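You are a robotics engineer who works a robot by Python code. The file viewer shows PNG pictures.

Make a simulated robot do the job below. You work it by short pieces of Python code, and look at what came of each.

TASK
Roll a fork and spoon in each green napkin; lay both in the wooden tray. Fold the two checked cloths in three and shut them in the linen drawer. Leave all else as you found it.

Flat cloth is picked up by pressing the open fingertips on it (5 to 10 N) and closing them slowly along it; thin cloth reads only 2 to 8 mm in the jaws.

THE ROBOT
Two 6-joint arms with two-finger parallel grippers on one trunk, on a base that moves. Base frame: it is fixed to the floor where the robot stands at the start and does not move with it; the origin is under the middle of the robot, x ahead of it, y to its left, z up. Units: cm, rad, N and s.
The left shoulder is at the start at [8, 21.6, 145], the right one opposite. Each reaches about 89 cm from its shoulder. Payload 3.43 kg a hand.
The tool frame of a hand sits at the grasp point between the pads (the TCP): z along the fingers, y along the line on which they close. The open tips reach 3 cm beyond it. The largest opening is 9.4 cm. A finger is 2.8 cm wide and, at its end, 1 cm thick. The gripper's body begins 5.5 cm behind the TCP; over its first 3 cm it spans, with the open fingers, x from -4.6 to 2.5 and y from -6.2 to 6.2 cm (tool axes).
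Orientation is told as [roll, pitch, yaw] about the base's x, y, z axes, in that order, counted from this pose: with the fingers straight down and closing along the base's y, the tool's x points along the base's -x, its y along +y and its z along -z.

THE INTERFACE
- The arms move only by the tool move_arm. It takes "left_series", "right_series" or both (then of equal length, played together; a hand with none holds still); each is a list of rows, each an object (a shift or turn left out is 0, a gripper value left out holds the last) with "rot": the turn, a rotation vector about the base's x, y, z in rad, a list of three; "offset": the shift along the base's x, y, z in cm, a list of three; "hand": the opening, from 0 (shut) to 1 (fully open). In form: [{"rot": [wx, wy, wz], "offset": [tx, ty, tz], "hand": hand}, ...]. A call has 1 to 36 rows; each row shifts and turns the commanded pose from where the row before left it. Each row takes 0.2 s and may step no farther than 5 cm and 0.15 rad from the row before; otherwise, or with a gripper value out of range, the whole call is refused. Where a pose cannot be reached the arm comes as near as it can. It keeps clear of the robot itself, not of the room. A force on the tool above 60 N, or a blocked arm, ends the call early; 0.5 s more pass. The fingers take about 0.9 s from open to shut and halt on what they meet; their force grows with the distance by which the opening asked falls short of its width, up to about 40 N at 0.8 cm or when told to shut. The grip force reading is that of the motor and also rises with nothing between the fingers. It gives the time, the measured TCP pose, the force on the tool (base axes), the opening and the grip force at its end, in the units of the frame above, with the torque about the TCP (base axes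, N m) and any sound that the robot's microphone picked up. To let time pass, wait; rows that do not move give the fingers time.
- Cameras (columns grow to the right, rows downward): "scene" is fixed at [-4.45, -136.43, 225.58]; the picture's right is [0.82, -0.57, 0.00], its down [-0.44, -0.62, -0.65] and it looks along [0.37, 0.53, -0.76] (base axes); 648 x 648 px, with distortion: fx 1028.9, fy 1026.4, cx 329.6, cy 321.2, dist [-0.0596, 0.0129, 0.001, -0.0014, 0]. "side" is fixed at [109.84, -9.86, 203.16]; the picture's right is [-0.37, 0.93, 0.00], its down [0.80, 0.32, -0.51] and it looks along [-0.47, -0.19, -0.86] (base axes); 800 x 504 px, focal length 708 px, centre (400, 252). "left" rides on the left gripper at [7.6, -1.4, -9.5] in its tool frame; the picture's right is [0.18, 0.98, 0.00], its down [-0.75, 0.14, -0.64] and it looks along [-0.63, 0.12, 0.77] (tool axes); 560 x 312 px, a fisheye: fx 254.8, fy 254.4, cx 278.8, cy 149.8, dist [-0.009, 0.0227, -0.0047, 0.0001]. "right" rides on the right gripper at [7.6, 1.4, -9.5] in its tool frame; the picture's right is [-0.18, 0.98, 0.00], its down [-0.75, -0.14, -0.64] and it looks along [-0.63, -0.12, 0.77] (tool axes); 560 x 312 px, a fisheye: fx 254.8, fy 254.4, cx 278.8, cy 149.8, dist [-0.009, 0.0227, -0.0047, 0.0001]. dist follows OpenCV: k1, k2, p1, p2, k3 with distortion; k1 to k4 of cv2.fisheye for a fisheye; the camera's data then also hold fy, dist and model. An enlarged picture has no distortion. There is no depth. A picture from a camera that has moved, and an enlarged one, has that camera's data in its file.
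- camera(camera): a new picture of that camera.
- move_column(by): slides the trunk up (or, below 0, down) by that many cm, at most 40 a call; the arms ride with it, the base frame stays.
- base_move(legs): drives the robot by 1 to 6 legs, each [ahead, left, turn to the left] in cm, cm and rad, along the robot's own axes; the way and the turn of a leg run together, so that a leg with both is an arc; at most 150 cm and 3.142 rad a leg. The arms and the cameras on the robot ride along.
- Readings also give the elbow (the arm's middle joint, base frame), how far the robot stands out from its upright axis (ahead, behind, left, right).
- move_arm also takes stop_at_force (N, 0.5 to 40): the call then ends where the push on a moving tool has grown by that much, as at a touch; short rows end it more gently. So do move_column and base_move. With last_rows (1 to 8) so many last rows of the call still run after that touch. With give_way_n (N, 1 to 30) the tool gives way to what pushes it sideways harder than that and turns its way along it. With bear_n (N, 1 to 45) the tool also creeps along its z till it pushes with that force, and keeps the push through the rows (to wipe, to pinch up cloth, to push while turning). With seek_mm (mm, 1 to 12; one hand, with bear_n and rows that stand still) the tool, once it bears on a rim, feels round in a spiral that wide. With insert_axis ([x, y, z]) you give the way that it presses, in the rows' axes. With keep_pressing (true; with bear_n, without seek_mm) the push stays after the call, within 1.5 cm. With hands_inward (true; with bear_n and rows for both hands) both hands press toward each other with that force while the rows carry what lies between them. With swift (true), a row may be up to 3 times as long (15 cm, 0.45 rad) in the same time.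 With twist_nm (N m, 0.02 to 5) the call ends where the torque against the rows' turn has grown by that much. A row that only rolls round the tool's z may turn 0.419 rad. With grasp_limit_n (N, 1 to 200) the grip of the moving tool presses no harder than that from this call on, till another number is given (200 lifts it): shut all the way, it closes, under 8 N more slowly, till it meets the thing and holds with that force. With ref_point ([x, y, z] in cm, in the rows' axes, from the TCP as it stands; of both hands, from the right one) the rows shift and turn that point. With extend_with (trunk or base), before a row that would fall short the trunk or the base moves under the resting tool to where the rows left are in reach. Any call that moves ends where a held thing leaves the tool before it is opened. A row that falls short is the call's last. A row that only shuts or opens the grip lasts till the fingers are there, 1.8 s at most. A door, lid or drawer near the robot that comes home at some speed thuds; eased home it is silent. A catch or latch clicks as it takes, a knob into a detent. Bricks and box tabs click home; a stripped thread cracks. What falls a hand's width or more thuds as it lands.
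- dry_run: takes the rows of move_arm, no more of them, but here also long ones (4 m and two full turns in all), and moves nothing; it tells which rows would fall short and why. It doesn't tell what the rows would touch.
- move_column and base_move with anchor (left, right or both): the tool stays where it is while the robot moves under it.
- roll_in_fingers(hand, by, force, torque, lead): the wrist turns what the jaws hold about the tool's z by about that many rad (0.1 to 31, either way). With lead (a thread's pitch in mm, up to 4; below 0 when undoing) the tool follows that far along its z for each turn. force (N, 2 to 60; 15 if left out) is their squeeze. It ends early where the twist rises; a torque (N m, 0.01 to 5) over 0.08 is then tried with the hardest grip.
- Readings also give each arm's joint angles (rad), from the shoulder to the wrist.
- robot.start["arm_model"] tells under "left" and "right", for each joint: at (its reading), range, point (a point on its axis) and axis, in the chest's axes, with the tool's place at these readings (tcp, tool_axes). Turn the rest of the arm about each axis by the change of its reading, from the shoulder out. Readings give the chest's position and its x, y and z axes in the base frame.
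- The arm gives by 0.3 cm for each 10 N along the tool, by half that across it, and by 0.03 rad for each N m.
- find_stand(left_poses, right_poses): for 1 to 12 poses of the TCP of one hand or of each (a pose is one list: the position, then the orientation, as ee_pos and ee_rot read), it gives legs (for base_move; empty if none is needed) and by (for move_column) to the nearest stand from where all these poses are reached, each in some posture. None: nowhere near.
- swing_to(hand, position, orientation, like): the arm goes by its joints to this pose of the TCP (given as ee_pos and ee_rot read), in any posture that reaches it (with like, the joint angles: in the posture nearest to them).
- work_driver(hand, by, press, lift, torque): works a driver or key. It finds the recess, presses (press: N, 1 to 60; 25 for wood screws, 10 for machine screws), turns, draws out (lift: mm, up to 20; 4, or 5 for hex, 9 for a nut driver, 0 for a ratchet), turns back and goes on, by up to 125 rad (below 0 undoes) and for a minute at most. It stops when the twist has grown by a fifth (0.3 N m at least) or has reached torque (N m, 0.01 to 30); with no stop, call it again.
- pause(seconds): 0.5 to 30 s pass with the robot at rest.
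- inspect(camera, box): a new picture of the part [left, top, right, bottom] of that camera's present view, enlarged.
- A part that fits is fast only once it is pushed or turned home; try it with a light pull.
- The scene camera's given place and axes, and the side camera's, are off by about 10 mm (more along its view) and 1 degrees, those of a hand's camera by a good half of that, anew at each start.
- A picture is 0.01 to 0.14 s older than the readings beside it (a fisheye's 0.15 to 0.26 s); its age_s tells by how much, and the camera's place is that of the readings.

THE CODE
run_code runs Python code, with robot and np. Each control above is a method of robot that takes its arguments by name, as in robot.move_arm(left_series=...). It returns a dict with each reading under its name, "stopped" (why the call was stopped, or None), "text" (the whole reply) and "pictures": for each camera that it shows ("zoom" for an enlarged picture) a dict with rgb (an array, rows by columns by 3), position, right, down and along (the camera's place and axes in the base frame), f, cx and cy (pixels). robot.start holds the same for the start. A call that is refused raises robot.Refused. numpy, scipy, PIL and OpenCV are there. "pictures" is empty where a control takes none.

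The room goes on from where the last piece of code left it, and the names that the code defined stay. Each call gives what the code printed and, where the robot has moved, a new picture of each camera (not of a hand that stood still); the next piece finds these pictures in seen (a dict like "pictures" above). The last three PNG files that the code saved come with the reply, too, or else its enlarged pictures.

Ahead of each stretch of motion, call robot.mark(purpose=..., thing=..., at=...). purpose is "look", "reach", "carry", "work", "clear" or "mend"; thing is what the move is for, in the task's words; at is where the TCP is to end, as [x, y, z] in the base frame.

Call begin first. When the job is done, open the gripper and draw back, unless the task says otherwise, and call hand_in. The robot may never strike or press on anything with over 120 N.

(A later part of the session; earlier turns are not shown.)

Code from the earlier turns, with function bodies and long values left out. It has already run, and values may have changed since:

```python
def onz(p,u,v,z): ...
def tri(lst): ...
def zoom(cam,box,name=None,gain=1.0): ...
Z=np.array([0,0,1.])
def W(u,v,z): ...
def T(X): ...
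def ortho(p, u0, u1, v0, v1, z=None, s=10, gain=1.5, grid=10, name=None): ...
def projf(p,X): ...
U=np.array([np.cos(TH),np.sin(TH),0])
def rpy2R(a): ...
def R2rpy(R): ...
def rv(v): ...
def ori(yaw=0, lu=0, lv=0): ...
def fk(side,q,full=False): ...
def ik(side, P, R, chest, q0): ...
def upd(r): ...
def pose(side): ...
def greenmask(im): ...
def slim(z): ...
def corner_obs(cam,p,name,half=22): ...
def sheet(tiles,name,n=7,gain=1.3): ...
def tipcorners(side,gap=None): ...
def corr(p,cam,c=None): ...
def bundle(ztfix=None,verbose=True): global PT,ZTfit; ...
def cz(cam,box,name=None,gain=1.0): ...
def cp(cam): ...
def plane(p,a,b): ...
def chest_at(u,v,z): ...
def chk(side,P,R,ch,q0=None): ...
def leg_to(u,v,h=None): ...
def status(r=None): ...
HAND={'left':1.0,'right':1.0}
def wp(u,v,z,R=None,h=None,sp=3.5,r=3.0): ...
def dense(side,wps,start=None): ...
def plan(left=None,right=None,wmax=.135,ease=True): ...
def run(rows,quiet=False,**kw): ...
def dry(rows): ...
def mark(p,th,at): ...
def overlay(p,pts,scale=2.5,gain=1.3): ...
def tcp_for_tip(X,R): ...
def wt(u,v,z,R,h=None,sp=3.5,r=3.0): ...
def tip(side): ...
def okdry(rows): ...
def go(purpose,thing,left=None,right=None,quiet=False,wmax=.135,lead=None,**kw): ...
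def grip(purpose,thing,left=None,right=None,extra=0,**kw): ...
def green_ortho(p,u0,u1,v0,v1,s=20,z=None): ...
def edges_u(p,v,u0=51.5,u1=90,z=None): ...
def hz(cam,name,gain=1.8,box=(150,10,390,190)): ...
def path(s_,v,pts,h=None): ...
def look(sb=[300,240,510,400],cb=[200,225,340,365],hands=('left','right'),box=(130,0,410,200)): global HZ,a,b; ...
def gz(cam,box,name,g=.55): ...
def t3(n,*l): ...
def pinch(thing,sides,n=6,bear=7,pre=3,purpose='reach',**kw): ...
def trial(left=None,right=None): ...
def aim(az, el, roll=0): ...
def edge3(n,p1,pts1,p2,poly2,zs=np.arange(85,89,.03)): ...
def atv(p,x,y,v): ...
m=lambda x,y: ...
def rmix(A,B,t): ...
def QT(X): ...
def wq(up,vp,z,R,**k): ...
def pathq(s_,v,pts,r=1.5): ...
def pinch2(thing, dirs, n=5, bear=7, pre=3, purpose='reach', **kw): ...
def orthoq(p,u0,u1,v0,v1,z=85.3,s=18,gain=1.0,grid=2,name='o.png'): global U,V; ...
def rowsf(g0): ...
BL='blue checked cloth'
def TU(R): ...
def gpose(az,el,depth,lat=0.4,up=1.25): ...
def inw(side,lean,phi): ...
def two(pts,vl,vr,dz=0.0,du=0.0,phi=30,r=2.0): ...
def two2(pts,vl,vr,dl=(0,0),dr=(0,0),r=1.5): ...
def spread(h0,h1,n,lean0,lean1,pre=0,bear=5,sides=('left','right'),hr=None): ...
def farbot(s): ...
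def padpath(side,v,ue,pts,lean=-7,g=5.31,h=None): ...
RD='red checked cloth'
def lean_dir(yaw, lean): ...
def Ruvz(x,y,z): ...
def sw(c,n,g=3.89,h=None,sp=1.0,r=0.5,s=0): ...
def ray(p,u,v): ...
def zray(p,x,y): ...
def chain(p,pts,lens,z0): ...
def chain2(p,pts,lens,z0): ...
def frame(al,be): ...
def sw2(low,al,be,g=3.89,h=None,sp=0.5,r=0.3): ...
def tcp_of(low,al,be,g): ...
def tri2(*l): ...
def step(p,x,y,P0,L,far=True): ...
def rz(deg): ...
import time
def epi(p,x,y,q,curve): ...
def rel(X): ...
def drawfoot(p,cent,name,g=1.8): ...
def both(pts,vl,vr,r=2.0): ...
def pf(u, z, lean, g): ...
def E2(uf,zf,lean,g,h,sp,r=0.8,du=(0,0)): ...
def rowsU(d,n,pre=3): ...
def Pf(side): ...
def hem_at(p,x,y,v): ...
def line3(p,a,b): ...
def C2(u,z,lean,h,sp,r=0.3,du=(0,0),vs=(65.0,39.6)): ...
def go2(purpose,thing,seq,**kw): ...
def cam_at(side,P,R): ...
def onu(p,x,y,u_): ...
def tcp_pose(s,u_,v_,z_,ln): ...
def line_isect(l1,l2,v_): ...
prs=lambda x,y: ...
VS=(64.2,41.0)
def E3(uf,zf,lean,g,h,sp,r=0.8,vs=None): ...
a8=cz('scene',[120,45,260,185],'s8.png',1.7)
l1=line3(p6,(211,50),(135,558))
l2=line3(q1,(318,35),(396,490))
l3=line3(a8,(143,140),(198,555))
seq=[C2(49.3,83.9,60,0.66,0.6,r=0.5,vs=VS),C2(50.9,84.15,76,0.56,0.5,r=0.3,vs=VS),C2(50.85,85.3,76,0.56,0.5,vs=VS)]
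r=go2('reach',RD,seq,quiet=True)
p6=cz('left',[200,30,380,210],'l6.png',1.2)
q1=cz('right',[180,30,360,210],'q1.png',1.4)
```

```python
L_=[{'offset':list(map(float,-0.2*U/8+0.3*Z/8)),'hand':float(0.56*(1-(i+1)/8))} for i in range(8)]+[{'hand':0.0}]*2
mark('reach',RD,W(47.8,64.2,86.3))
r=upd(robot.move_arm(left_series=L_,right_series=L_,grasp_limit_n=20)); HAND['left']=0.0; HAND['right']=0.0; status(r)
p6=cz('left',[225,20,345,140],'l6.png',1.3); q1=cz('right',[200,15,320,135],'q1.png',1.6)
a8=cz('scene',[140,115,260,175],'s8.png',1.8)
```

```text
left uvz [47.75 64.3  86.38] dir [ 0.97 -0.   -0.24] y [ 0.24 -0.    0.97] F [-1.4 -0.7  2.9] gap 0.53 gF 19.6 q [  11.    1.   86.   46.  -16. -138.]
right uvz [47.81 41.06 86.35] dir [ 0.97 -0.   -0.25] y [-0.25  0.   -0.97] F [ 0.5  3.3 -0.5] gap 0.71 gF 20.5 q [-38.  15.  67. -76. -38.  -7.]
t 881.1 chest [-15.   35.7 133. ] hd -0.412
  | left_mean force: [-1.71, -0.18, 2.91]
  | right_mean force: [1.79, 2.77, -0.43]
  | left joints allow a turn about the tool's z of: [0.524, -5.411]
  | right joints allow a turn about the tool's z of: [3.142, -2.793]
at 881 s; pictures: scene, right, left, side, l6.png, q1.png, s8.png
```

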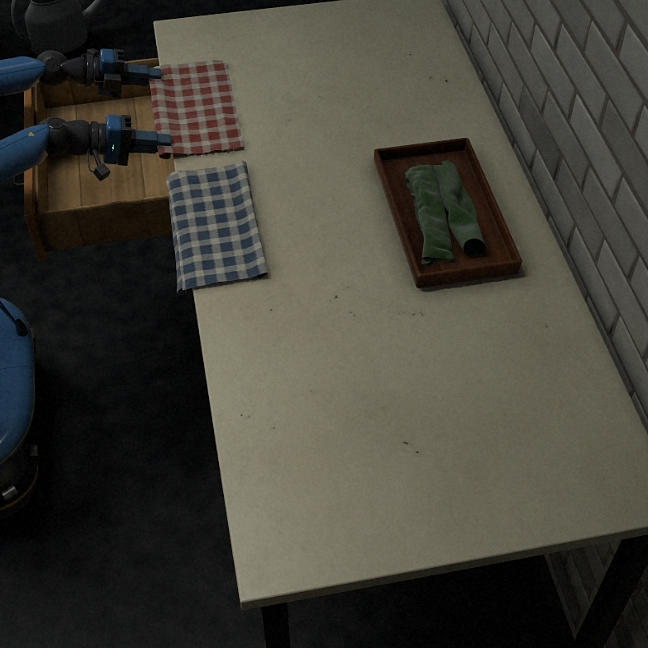

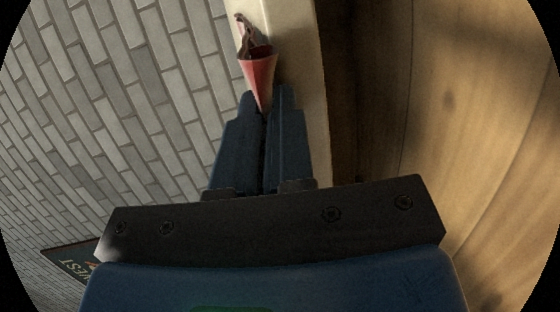

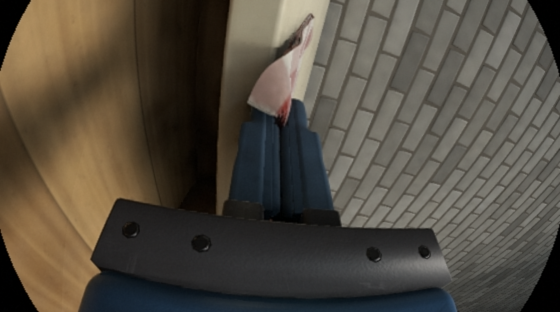

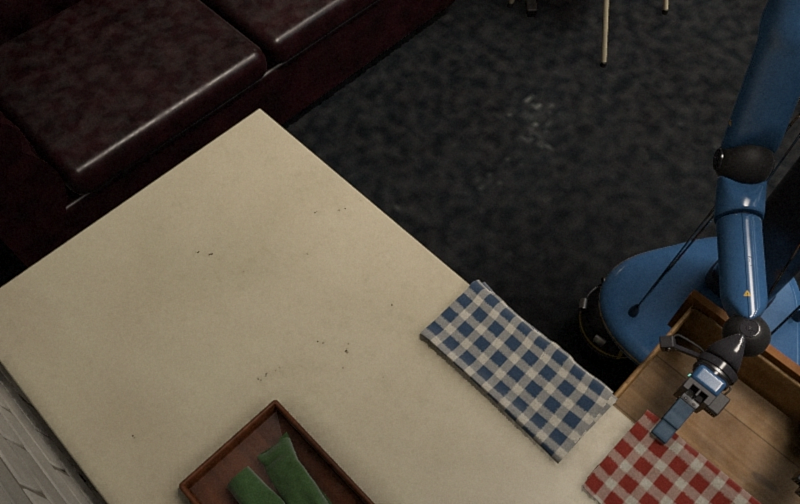

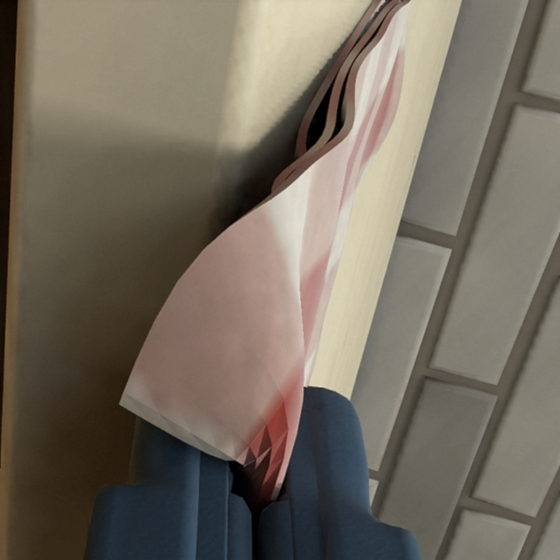

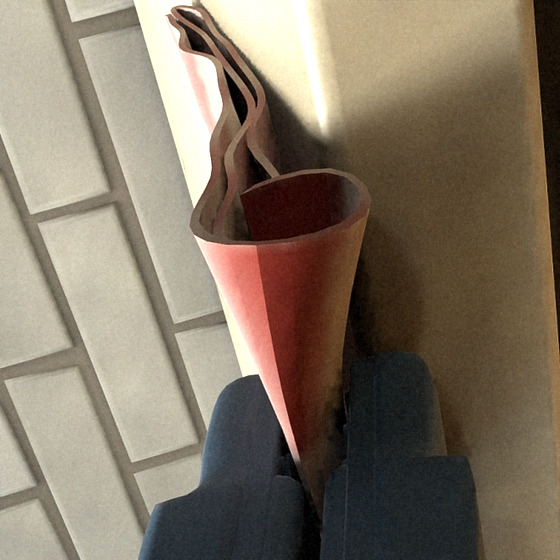

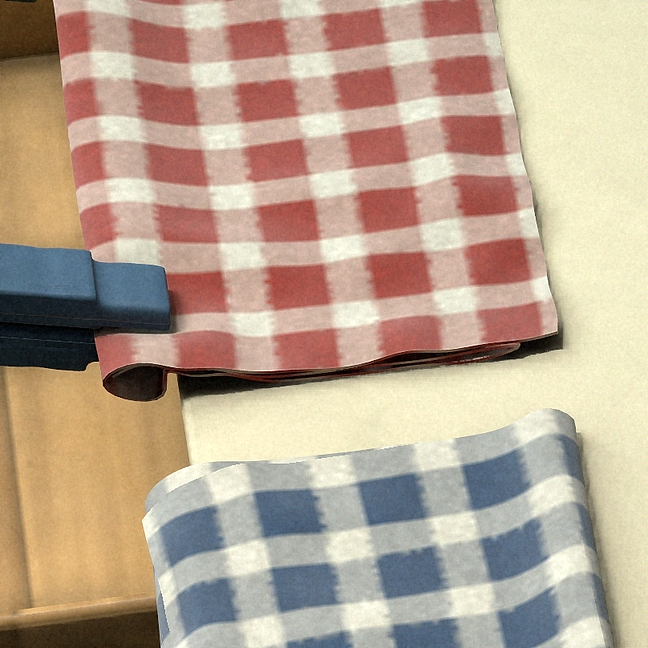

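```python
V2=(65.2,42.0); V3=(66.7,43.5)
seq=[C2(50.2,88.5,67,None,1.3,r=1,vs=VS),C2(50,94,53,None,1.8,r=1.5,vs=VS),C2(49,99,43,None,1.8,r=1.5,vs=V2),C2(46.3,102,36,None,1.3,vs=V3)]
print(trial([s[0] for s in seq],[s[1] for s in seq]))
r=go2('carry',RD,seq)
time.sleep(1)
p6=cz('left',[150,0,390,200],'l6.png',1.3); q1=cz('right',[170,0,410,200],'q1.png',1.5)
a8=cz('scene',[100,20,240,160],'s8.png',1.8)
```

```text
(14, 'every row is in reach')
left uvz [ 44.52  66.67 104.37] dir [ 0.59  0.   -0.81] y [0.81 0.   0.59] F [ 0.3 -1.1  1.1] gap 0.51 gF 18.2 q [  13.   20.  116.    8. -101.  -99.]
right uvz [ 44.46  43.46 104.4 ] dir [ 0.59  0.01 -0.81] y [-0.81 -0.   -0.59] F [1.1 1.6 0.1] gap 0.62 gF 37.1 q [-36.  31.  98. -20. -98. -62.]
t 884.5 chest [-15.   35.7 133. ] hd -0.412
  | left joints allow a turn about the tool's z of: [1.222, -4.712]
  | right joints allow a turn about the tool's z of: [4.014, -1.92]
at 886 s; pictures: scene, right, left, side, l6.png, q1.png, s8.png
```

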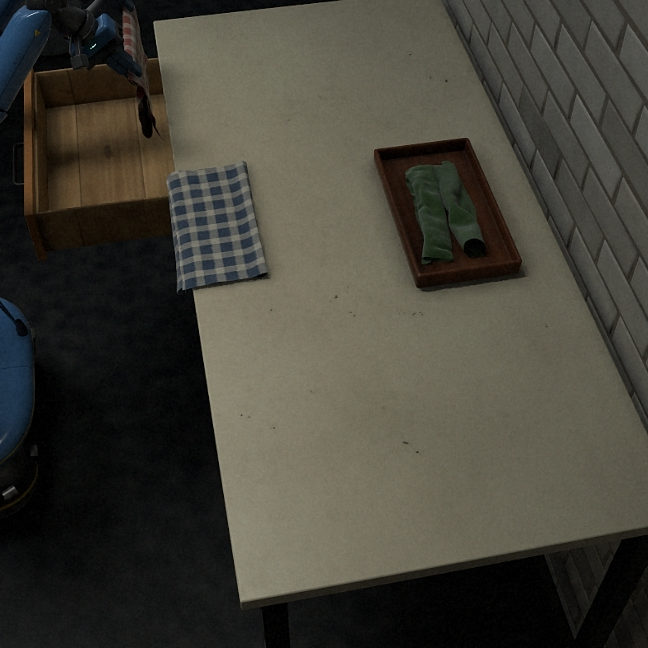

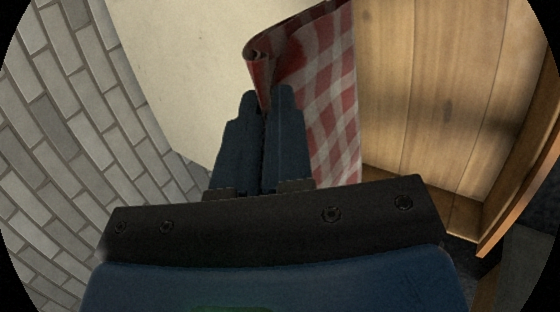

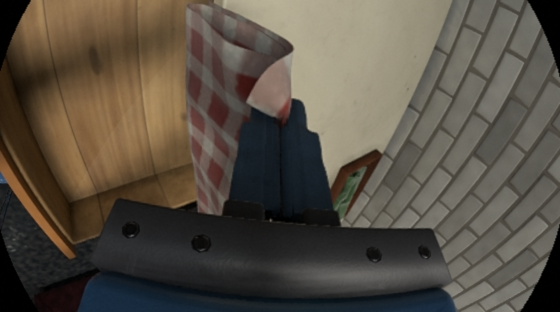

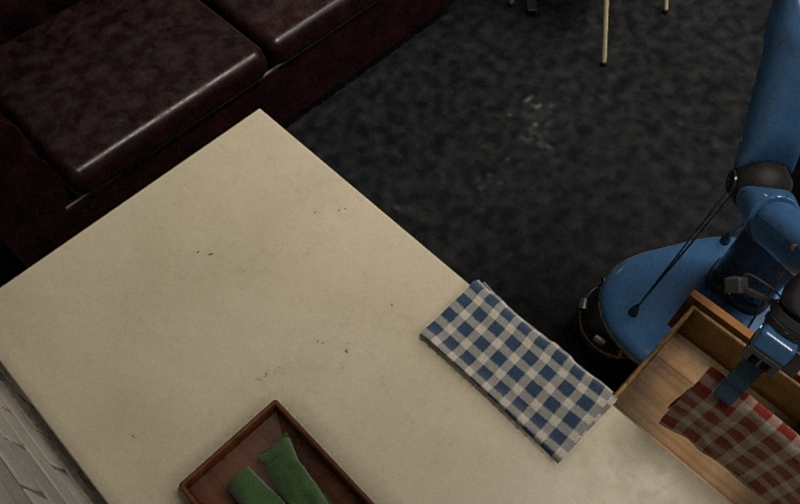

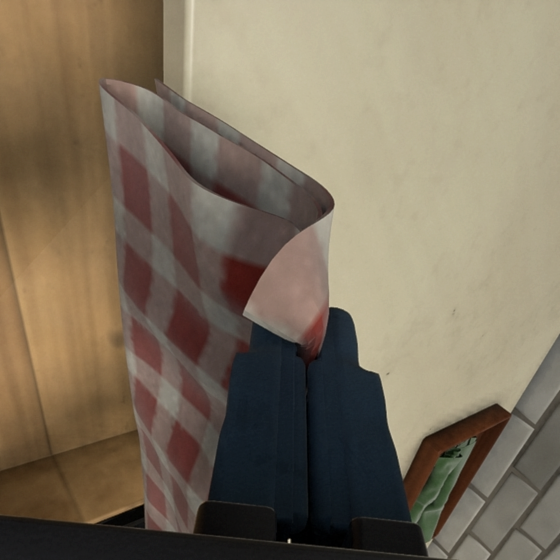

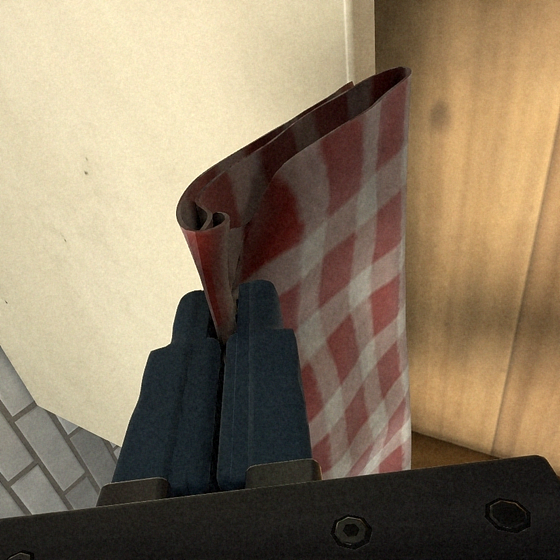

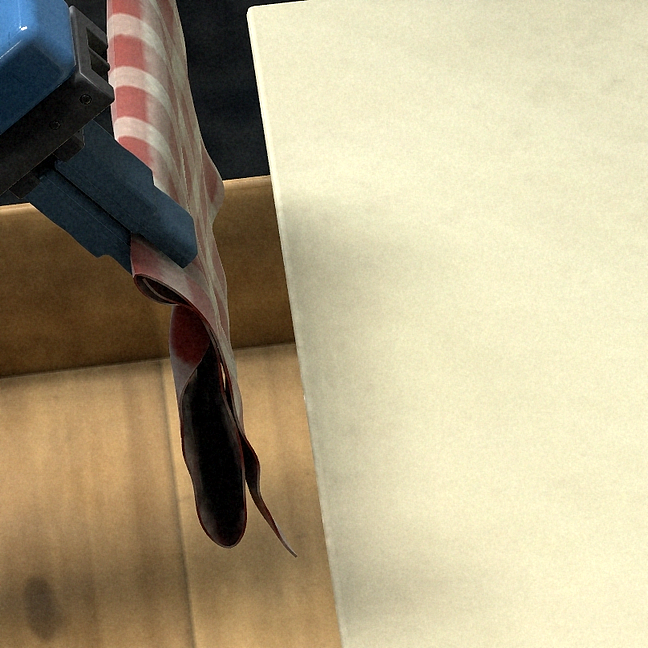

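```python
seq=[C2(45.8,93,32,None,2.5,r=2,vs=V3),C2(45.6,85.5,28,None,2.0,r=1.5,vs=V3),C2(43.6,82.2,24,None,1.5,r=1.5,vs=V3),C2(40.2,77.9,19,None,1.5,r=1.5,vs=V3),C2(36.6,74,14,None,1.5,r=1.5,vs=V3),C2(33.8,71.6,11,None,1.0,vs=V3)]
print(trial([s[0] for s in seq],[s[1] for s in seq]))
r=go2('carry',RD,seq)
time.sleep(0.5)
p6=cz('left',[200,0,480,220],'l6.png',1.4); q1=cz('right',[80,0,360,220],'q1.png',1.6)
a8=cz('scene',[20,50,200,230],'s8.png',1.9)
```

```text
(22, 'every row is in reach')
left uvz [33.3  66.67 74.56] dir [ 0.19 -0.   -0.98] y [ 0.98 -0.    0.19] F [ 1.4  1.4 -0.2] gap 0.48 gF 18.3 q [  14.    3.   89.    3.  -82. -105.]
right uvz [33.37 43.48 74.6 ] dir [ 0.19 -0.   -0.98] y [-0.98  0.01 -0.19] F [ 1.   3.1 -1.3] gap 0.62 gF 20.2 q [-39.  19.  68.  -7. -79. -50.]
t 891.9 chest [-15.   35.7 133. ] hd -0.412
  | left joints allow a turn about the tool's z of: [1.047, -4.712]
  | right joints allow a turn about the tool's z of: [3.84, -2.094]
at 892 s; pictures: scene, right, left, side, l6.png, q1.png, s8.png
```

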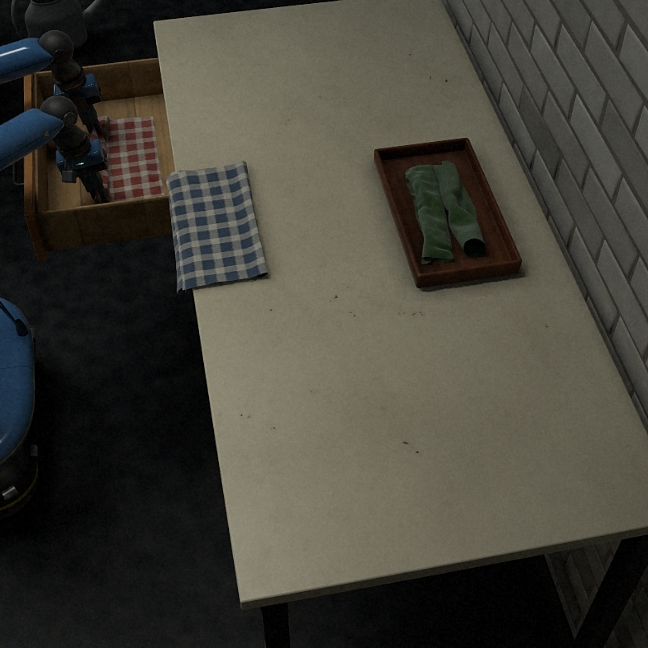

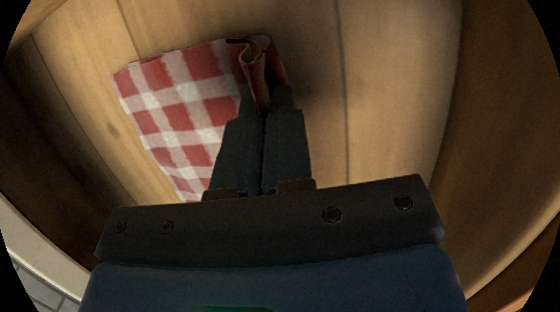

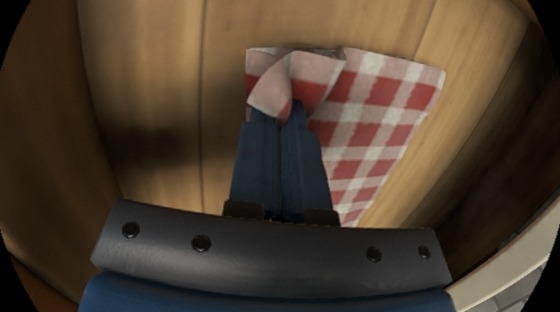

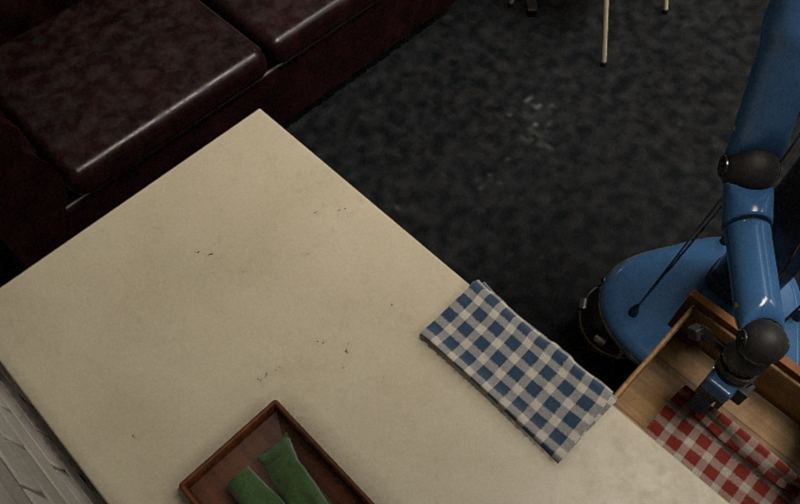

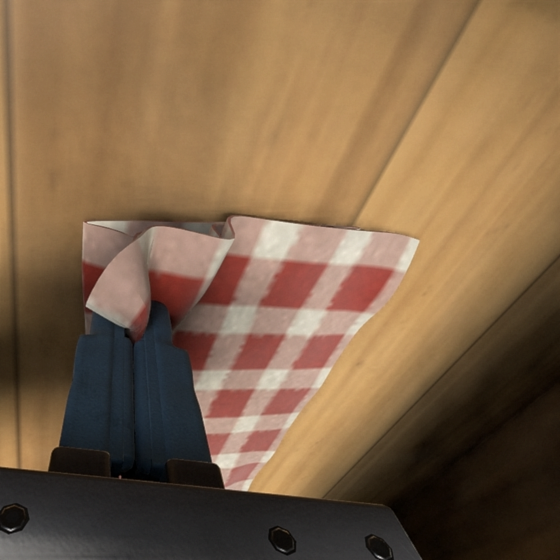

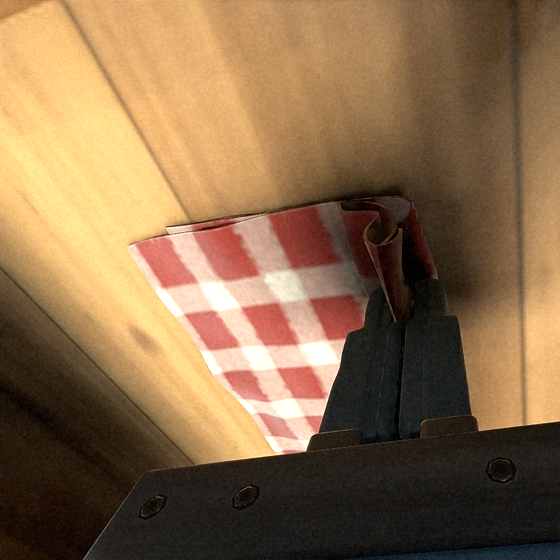

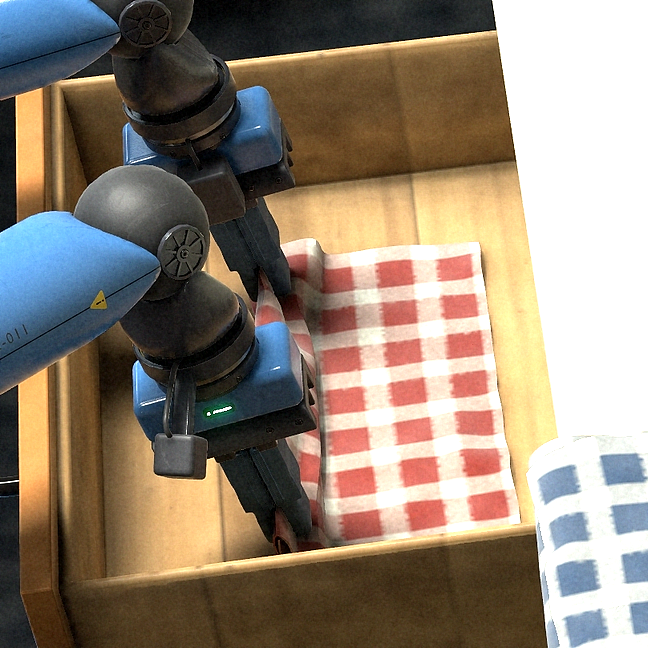

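```python
seq=[C2(32.2,72.6,6,None,0.7,r=0.7,vs=V3),C2(30.3,71.9,2,None,0.7,vs=V3)]
r=go2('carry',RD,seq)
time.sleep(0.3)
p6=cz('left',[200,0,480,220],'l6.png',1.4); q1=cz('right',[80,0,360,220],'q1.png',1.6)
a8=cz('scene',[20,50,200,230],'s8.png',1.9)
```

```text
left uvz [30.15 66.69 74.88] dir [ 0.04  0.   -1.  ] y [ 1.   -0.    0.04] F [1.2 1.3 0.4] gap 0.48 gF 17.6 q [  14.    3.   91.    1.  -92. -105.]
right uvz [30.15 43.54 74.87] dir [ 0.03 -0.   -1.  ] y [-1.   -0.   -0.03] F [1.8 2.  0.5] gap 0.6 gF 20.9 q [-39.  19.  69.  -1. -87. -51.]
t 893.6 chest [-15.   35.7 133. ] hd -0.412
  | left joints allow a turn about the tool's z of: [1.047, -4.712]
  | right joints allow a turn about the tool's z of: [3.84, -2.094]
at 894 s; pictures: scene, right, left, side, l6.png, q1.png, s8.png
```

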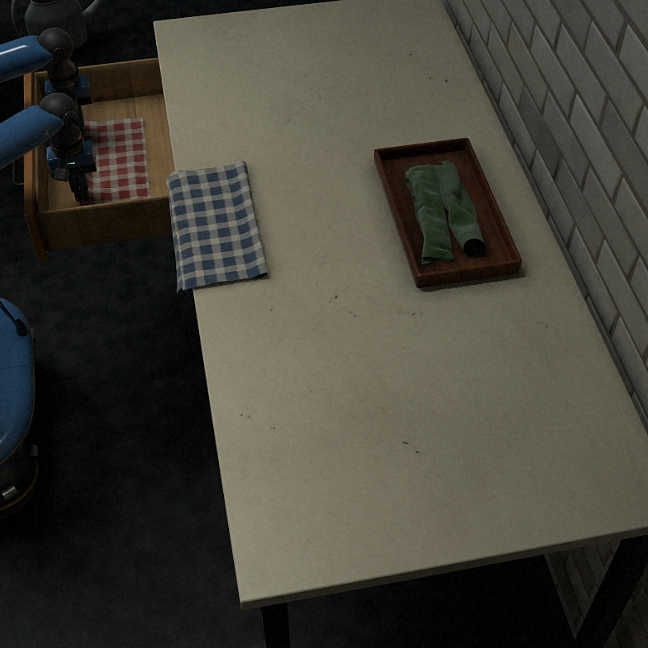

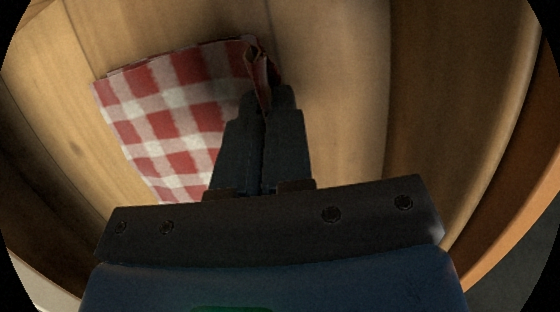

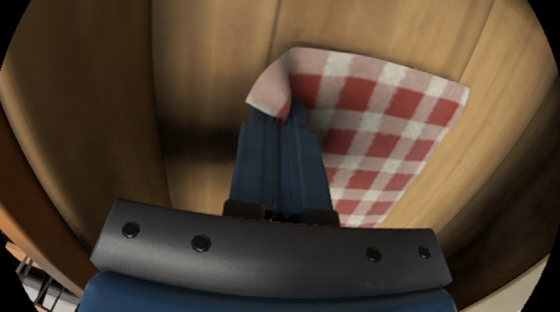

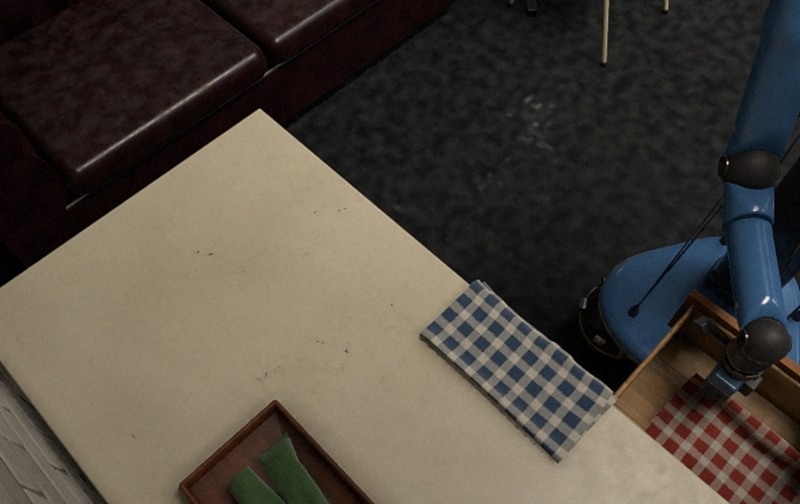

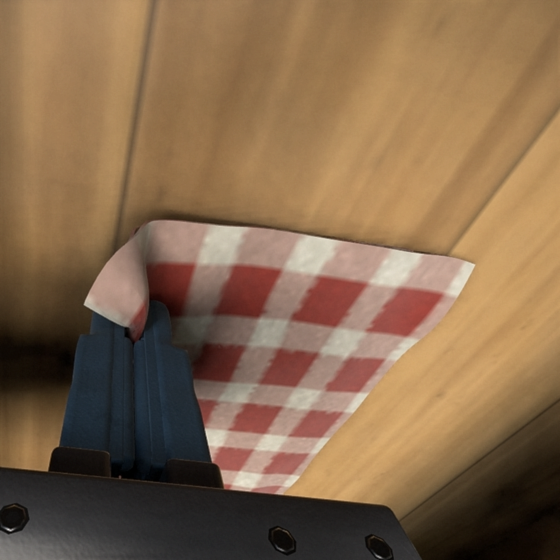

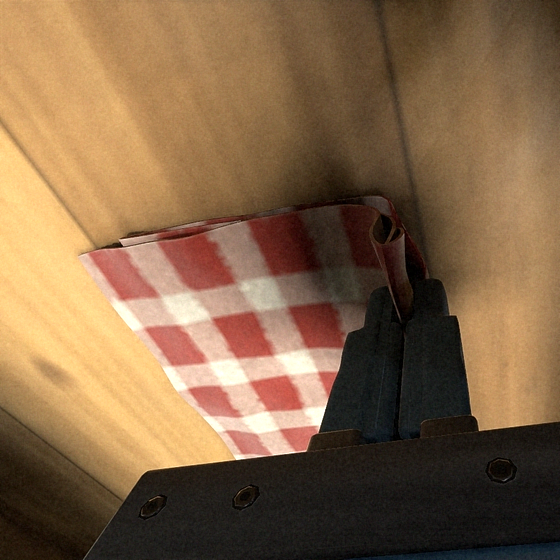

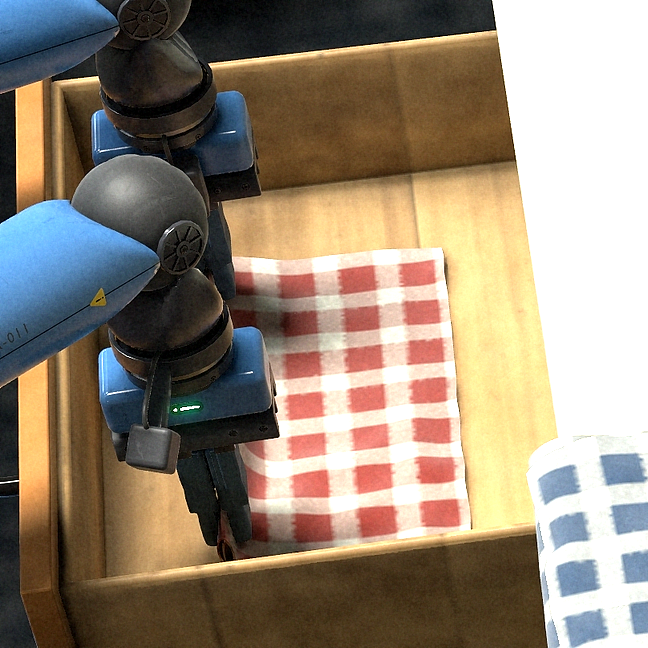

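```python
seq=[C2(29.3,71.9,-3,0.22,0.3,r=0.2,vs=V3),C2(27.7,71.9,-12,0.38,0.5,r=0.4,vs=V3),C2(27.9,75.5,-10,0.38,1.2,r=1,vs=V3),C2(30.5,82,2,0.38,2.2,vs=V3)]
print(trial([s[0] for s in seq],[s[1] for s in seq]))
r=go2('clear',RD,seq,grasp_limit_n=200)
time.sleep(0.7)
p6=cz('left',[170,0,450,220],'l6.png',1.5); q1=cz('right',[110,0,390,220],'q1.png',1.7)
a8=cz('scene',[20,50,200,230],'s8.png',1.9)
```

```text
(12, 'every row is in reach')
left uvz [30.42 66.75 84.96] dir [ 0.03 -0.   -1.  ] y [ 1.   -0.    0.03] F [ 1.6 -0.3 -1. ] gap 3.4 gF 0.0 q [  14.    5.  106.    1. -110. -104.]
right uvz [30.39 43.49 84.89] dir [ 0.04  0.01 -1.  ] y [-1.   -0.   -0.04] F [ 2.2  1.3 -1.6] gap 3.4 gF 0.1 q [ -39.   19.   87.   -1. -104.  -52.]
t 897.0 chest [-15.   35.7 133. ] hd -0.412
  | left joints allow a turn about the tool's z of: [1.047, -4.712]
  | right joints allow a turn about the tool's z of: [3.84, -2.094]
at 897 s; pictures: scene, right, left, side, l6.png, q1.png, s8.png
```

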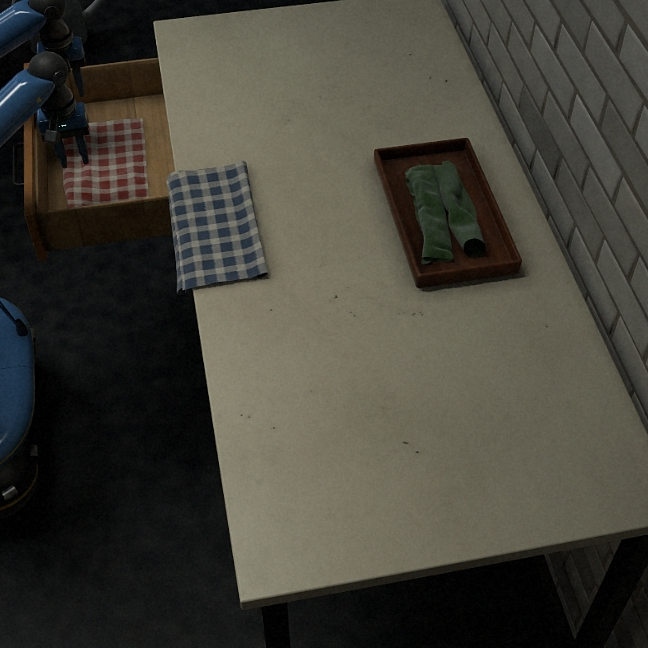

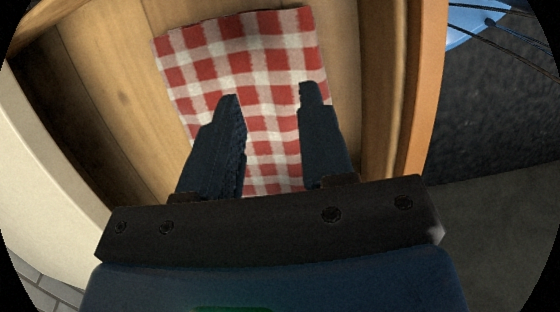

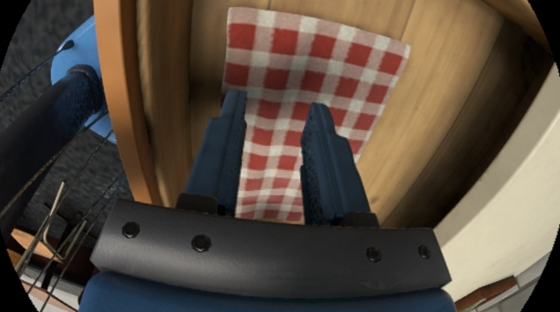

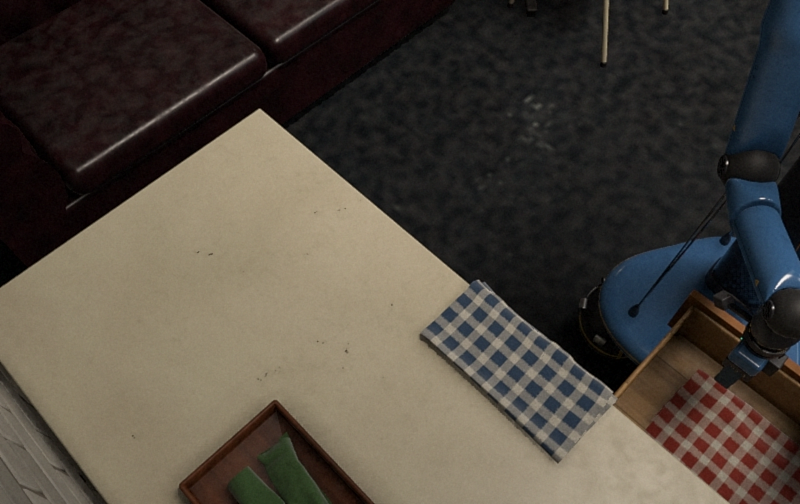

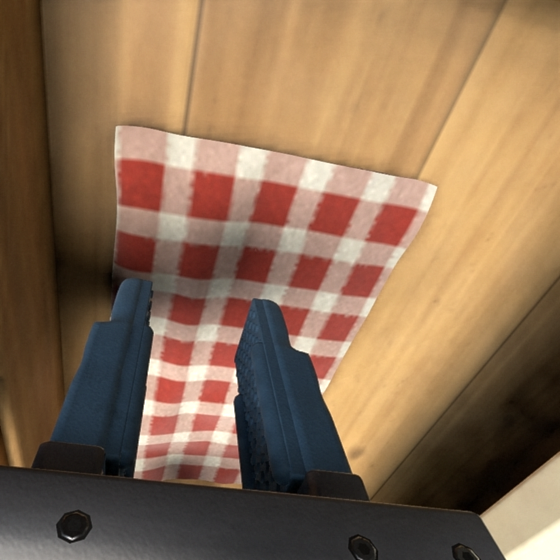

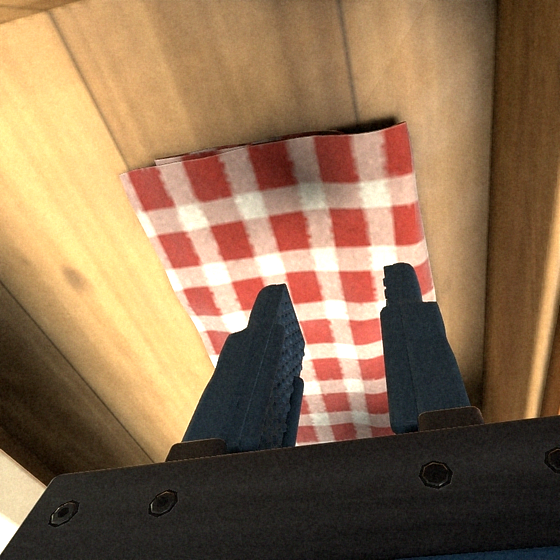

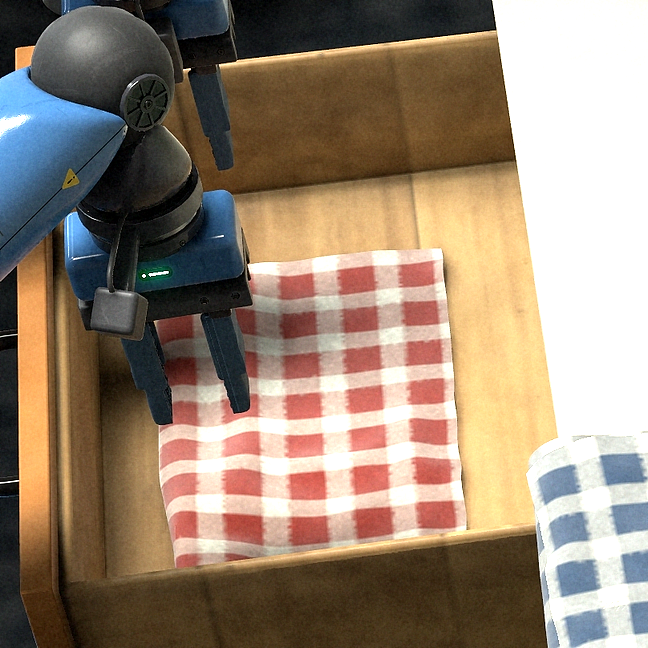

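```python
pl=cp('left'); pr=cp('right')
t3('red far L',(p6,437,186),(a8,442,248)); 
print('red near L',T(onz(p6,117,126,70.2)).round(1),'near R',T(onz(q1,405,122,70.4)).round(1),'far R',T(onz(q1,121,173,70)).round(1),'fold R',T(onz(q1,155,160,69.9)).round(1))
q2=cz('right',[0,0,160,230],'q2.png',2.6)
b7=cz('side',[440,260,650,470],'c7.png',1.2)
a9=cz('scene',[150,150,290,300],'s9.png',1.7)
```

```text
red far L [45.  70.6 69.5] [0.11, 0.11]
red near L [26.  70.4 70.2] near R [27.1 39.7 70.4] far R [43.8 39.3 70. ] fold R [41.4 39.1 69.9]
at 897 s; pictures: q2.png, c7.png, s9.png
```

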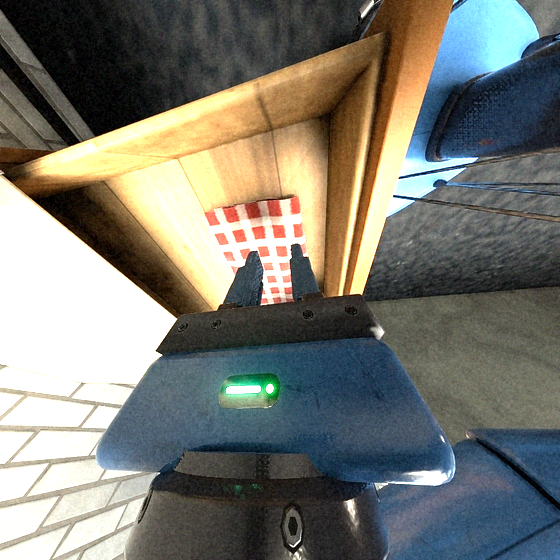

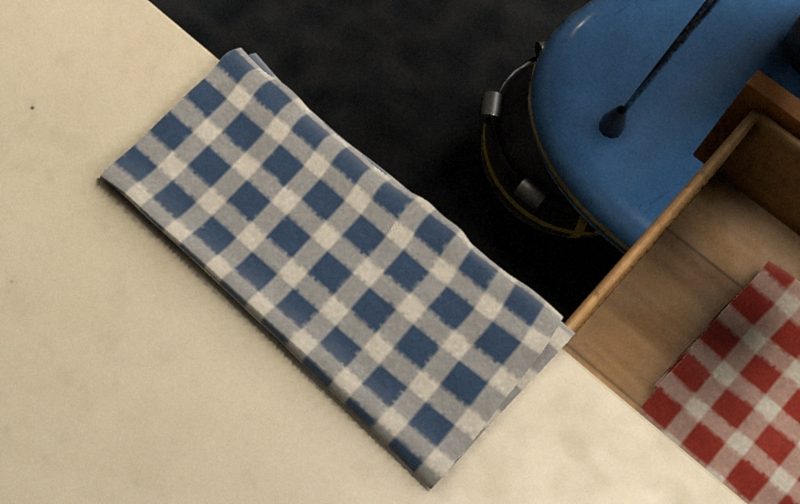

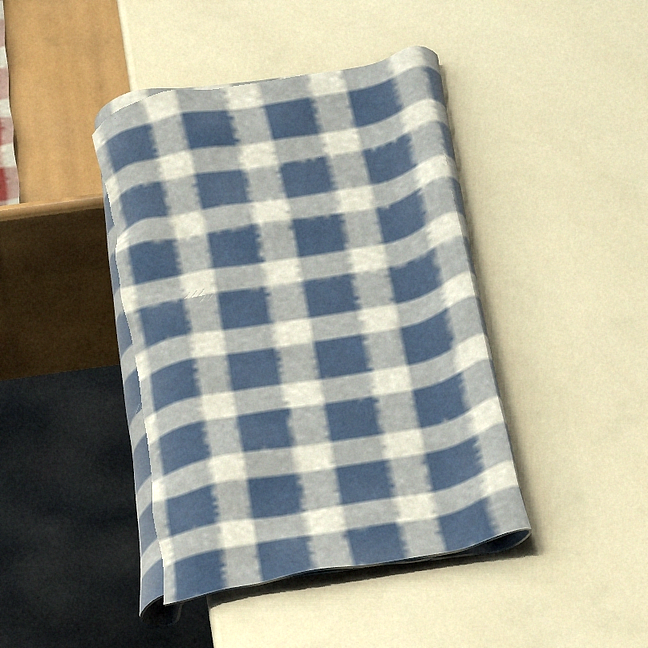

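```python
VB=(26.6,3.6)
seq=[C2(35,88.5,20,0.45,3.5,r=3,vs=(62,39)),C2(42,90,55,0.52,4,r=3,vs=(38,15)),C2(45,87.5,74,0.52,3,r=2,vs=(27.2,4.2)),C2(46.3,84.2,80,0.52,1.5,vs=VB)]
print(trial([s[0] for s in seq],[s[1] for s in seq]))
r=go2('reach',BL,seq)
p6=cz('left',[200,0,380,180],'l6.png',1.3); q1=cz('right',[180,0,360,180],'q1.png',1.5)
```

```text
(16, 'every row is in reach')
left uvz [43.25 26.52 84.83] dir [ 0.98 -0.01 -0.17] y [0.17 0.   0.98] F [-1.6 -0.3  2.7] gap 4.74 gF 0.0 q [-46.  15.  63. -89. -44.   8.]
right uvz [43.36  3.61 84.97] dir [ 0.98 -0.   -0.18] y [-0.18  0.   -0.98] F [0.4 1.9 1.5] gap 4.95 gF 0.1 q [  19.   -4.   87.   79.  -19. -172.]
t 900.8 chest [-15.   35.7 133. ] hd -0.412
  | left joints allow a turn about the tool's z of: [3.142, -2.793]
  | right joints allow a turn about the tool's z of: [6.109, 0.0]
at 901 s; pictures: scene, right, left, side, l6.png, q1.png
```

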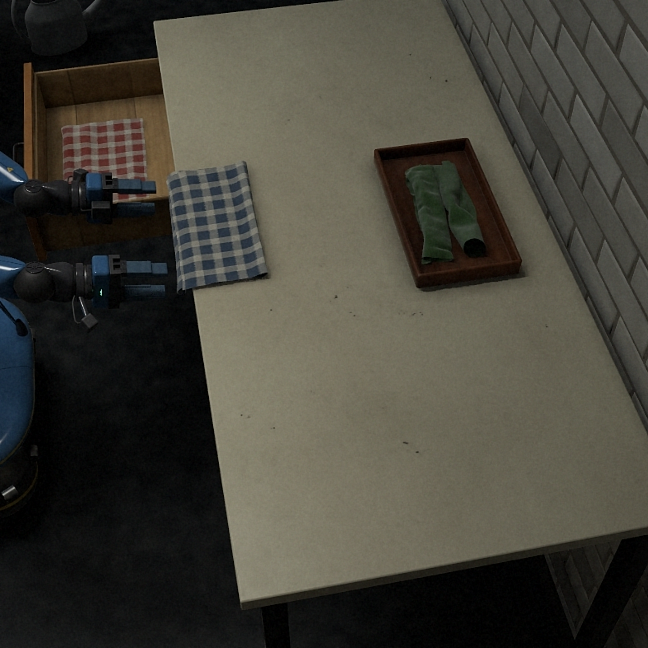

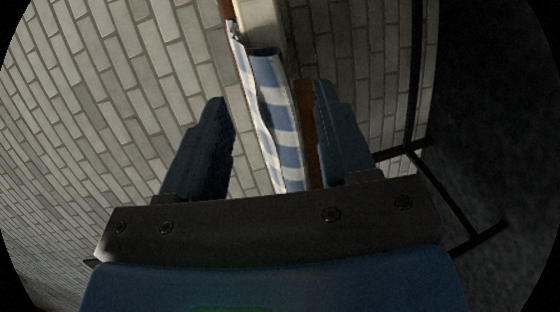

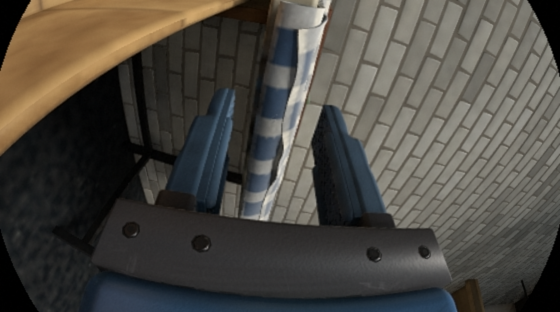

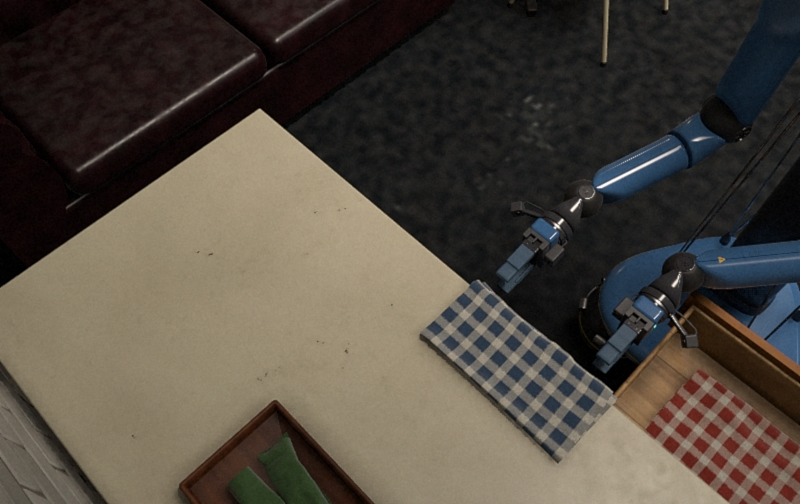

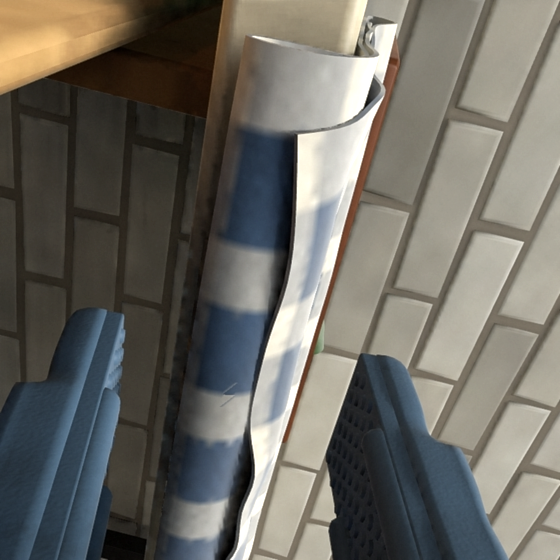

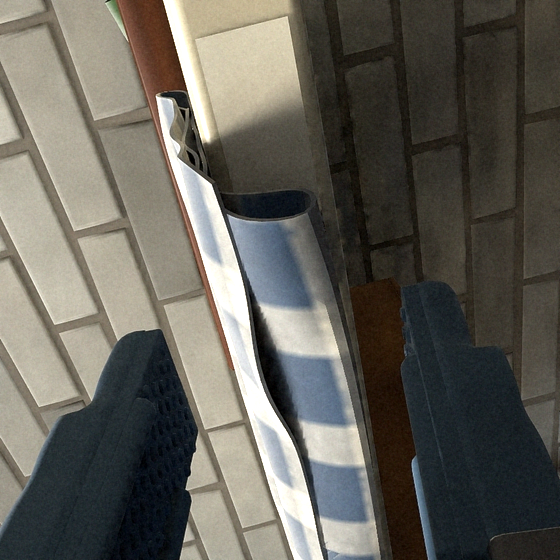

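```python
t3('R fold',(q1,313,203),(a9,147,622)); t3('R hem corner',(q1,214,181),(a9,163,604)); t3('L hem corner',(p6,297,133),(a9,92,133)); t3('L fold',(p6,247,38),(b7,575,332))
cur=[(163,604),(160,520),(150,440),(140,380),(128,320),(118,260),(108,200),(92,133)]
for xy in [(243,277),(255,345),(270,405),(300,460)]: print('R hem',epi(q1,*xy,a9,cur))
for xy in [(292,235),(278,300),(255,385),(250,450)]: print('L hem',epi(p6,*xy,a9,cur))
l3=line3(a9,(108,250),(140,600)); print('fold R',line_isect(line3(q1,(316,215),(362,450)),l3,4),'fold L',line_isect(line3(p6,(245,40),(175,440)),l3,26))
```

```text
R fold [48.3  0.9 83.1] [0.06, 0.06]
R hem corner [49.1  0.1 85. ] [0.01, 0.01]
L hem corner [48.8 30.9 84.4] [0.01, 0.01]
L fold [48.5 32.3 83.1] [0.01, 0.01]
R hem (np.float64(0.002186258720616437), array([49.2,  2.5, 84.9]))
R hem (np.float64(0.010514950108947357), array([49.4,  4.4, 85.1]))
R hem (np.float64(0.008434331912026317), array([49.5,  6.3, 85.1]))
R hem (np.float64(0.001631774181630885), array([49.5,  8.5, 84.7]))
L hem (np.float64(0.011442093479331436), array([48.9, 28.9, 84.8]))
L hem (np.float64(0.0009826713796927712), array([49. , 27.3, 84.8]))
L hem (np.float64(0.008547301129634841), array([49.1, 24.8, 84.8]))
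L hem (np.float64(0.0002134753147468966), array([49.2, 22.7, 85.1]))
fold R [48.14  4.   82.99] fold L [48.83 26.   83.  ]
at 901 s; pictures: none, as the robot has not moved
```

```python
seq=[C2(48.5,83.85,78,0.45,0.8,r=0.5,vs=VB),C2(51.0,83.85,78,0.45,0.7,vs=VB)]
print(trial([s[0] for s in seq],[s[1] for s in seq]))
r=go2('reach',BL,seq)
print(Pf('left'),Pf('right'))
p6=cz('left',[210,0,360,150],'l6.png',1.3); q1=cz('right',[195,10,345,160],'q1.png',1.5)
```

```text
(8, 'every row is in reach')
left uvz [48.17 26.67 84.36] dir [ 0.98  0.01 -0.2 ] y [ 0.2  -0.    0.98] F [-1.3 -1.7  3. ] gap 4.23 gF 0.0 q [-41.  22.  52. -91. -40.  11.]
right uvz [48.07  3.61 84.24] dir [ 0.98 -0.   -0.2 ] y [-0.2  -0.   -0.98] F [2.2 1.7 2.4] gap 4.35 gF 0.2 q [  17.    3.   78.   80.  -16. -173.]
t 902.8 chest [-15.   35.7 133. ] hd -0.412
  | left joints allow a turn about the tool's z of: [3.142, -2.793]
  | right joints allow a turn about the tool's z of: [6.109, 0.0]
[51.53156983 26.68924904 85.81966098] [51.44789239  3.59951049 85.76727531]
at 903 s; pictures: scene, right, left, side, l6.png, q1.png
```

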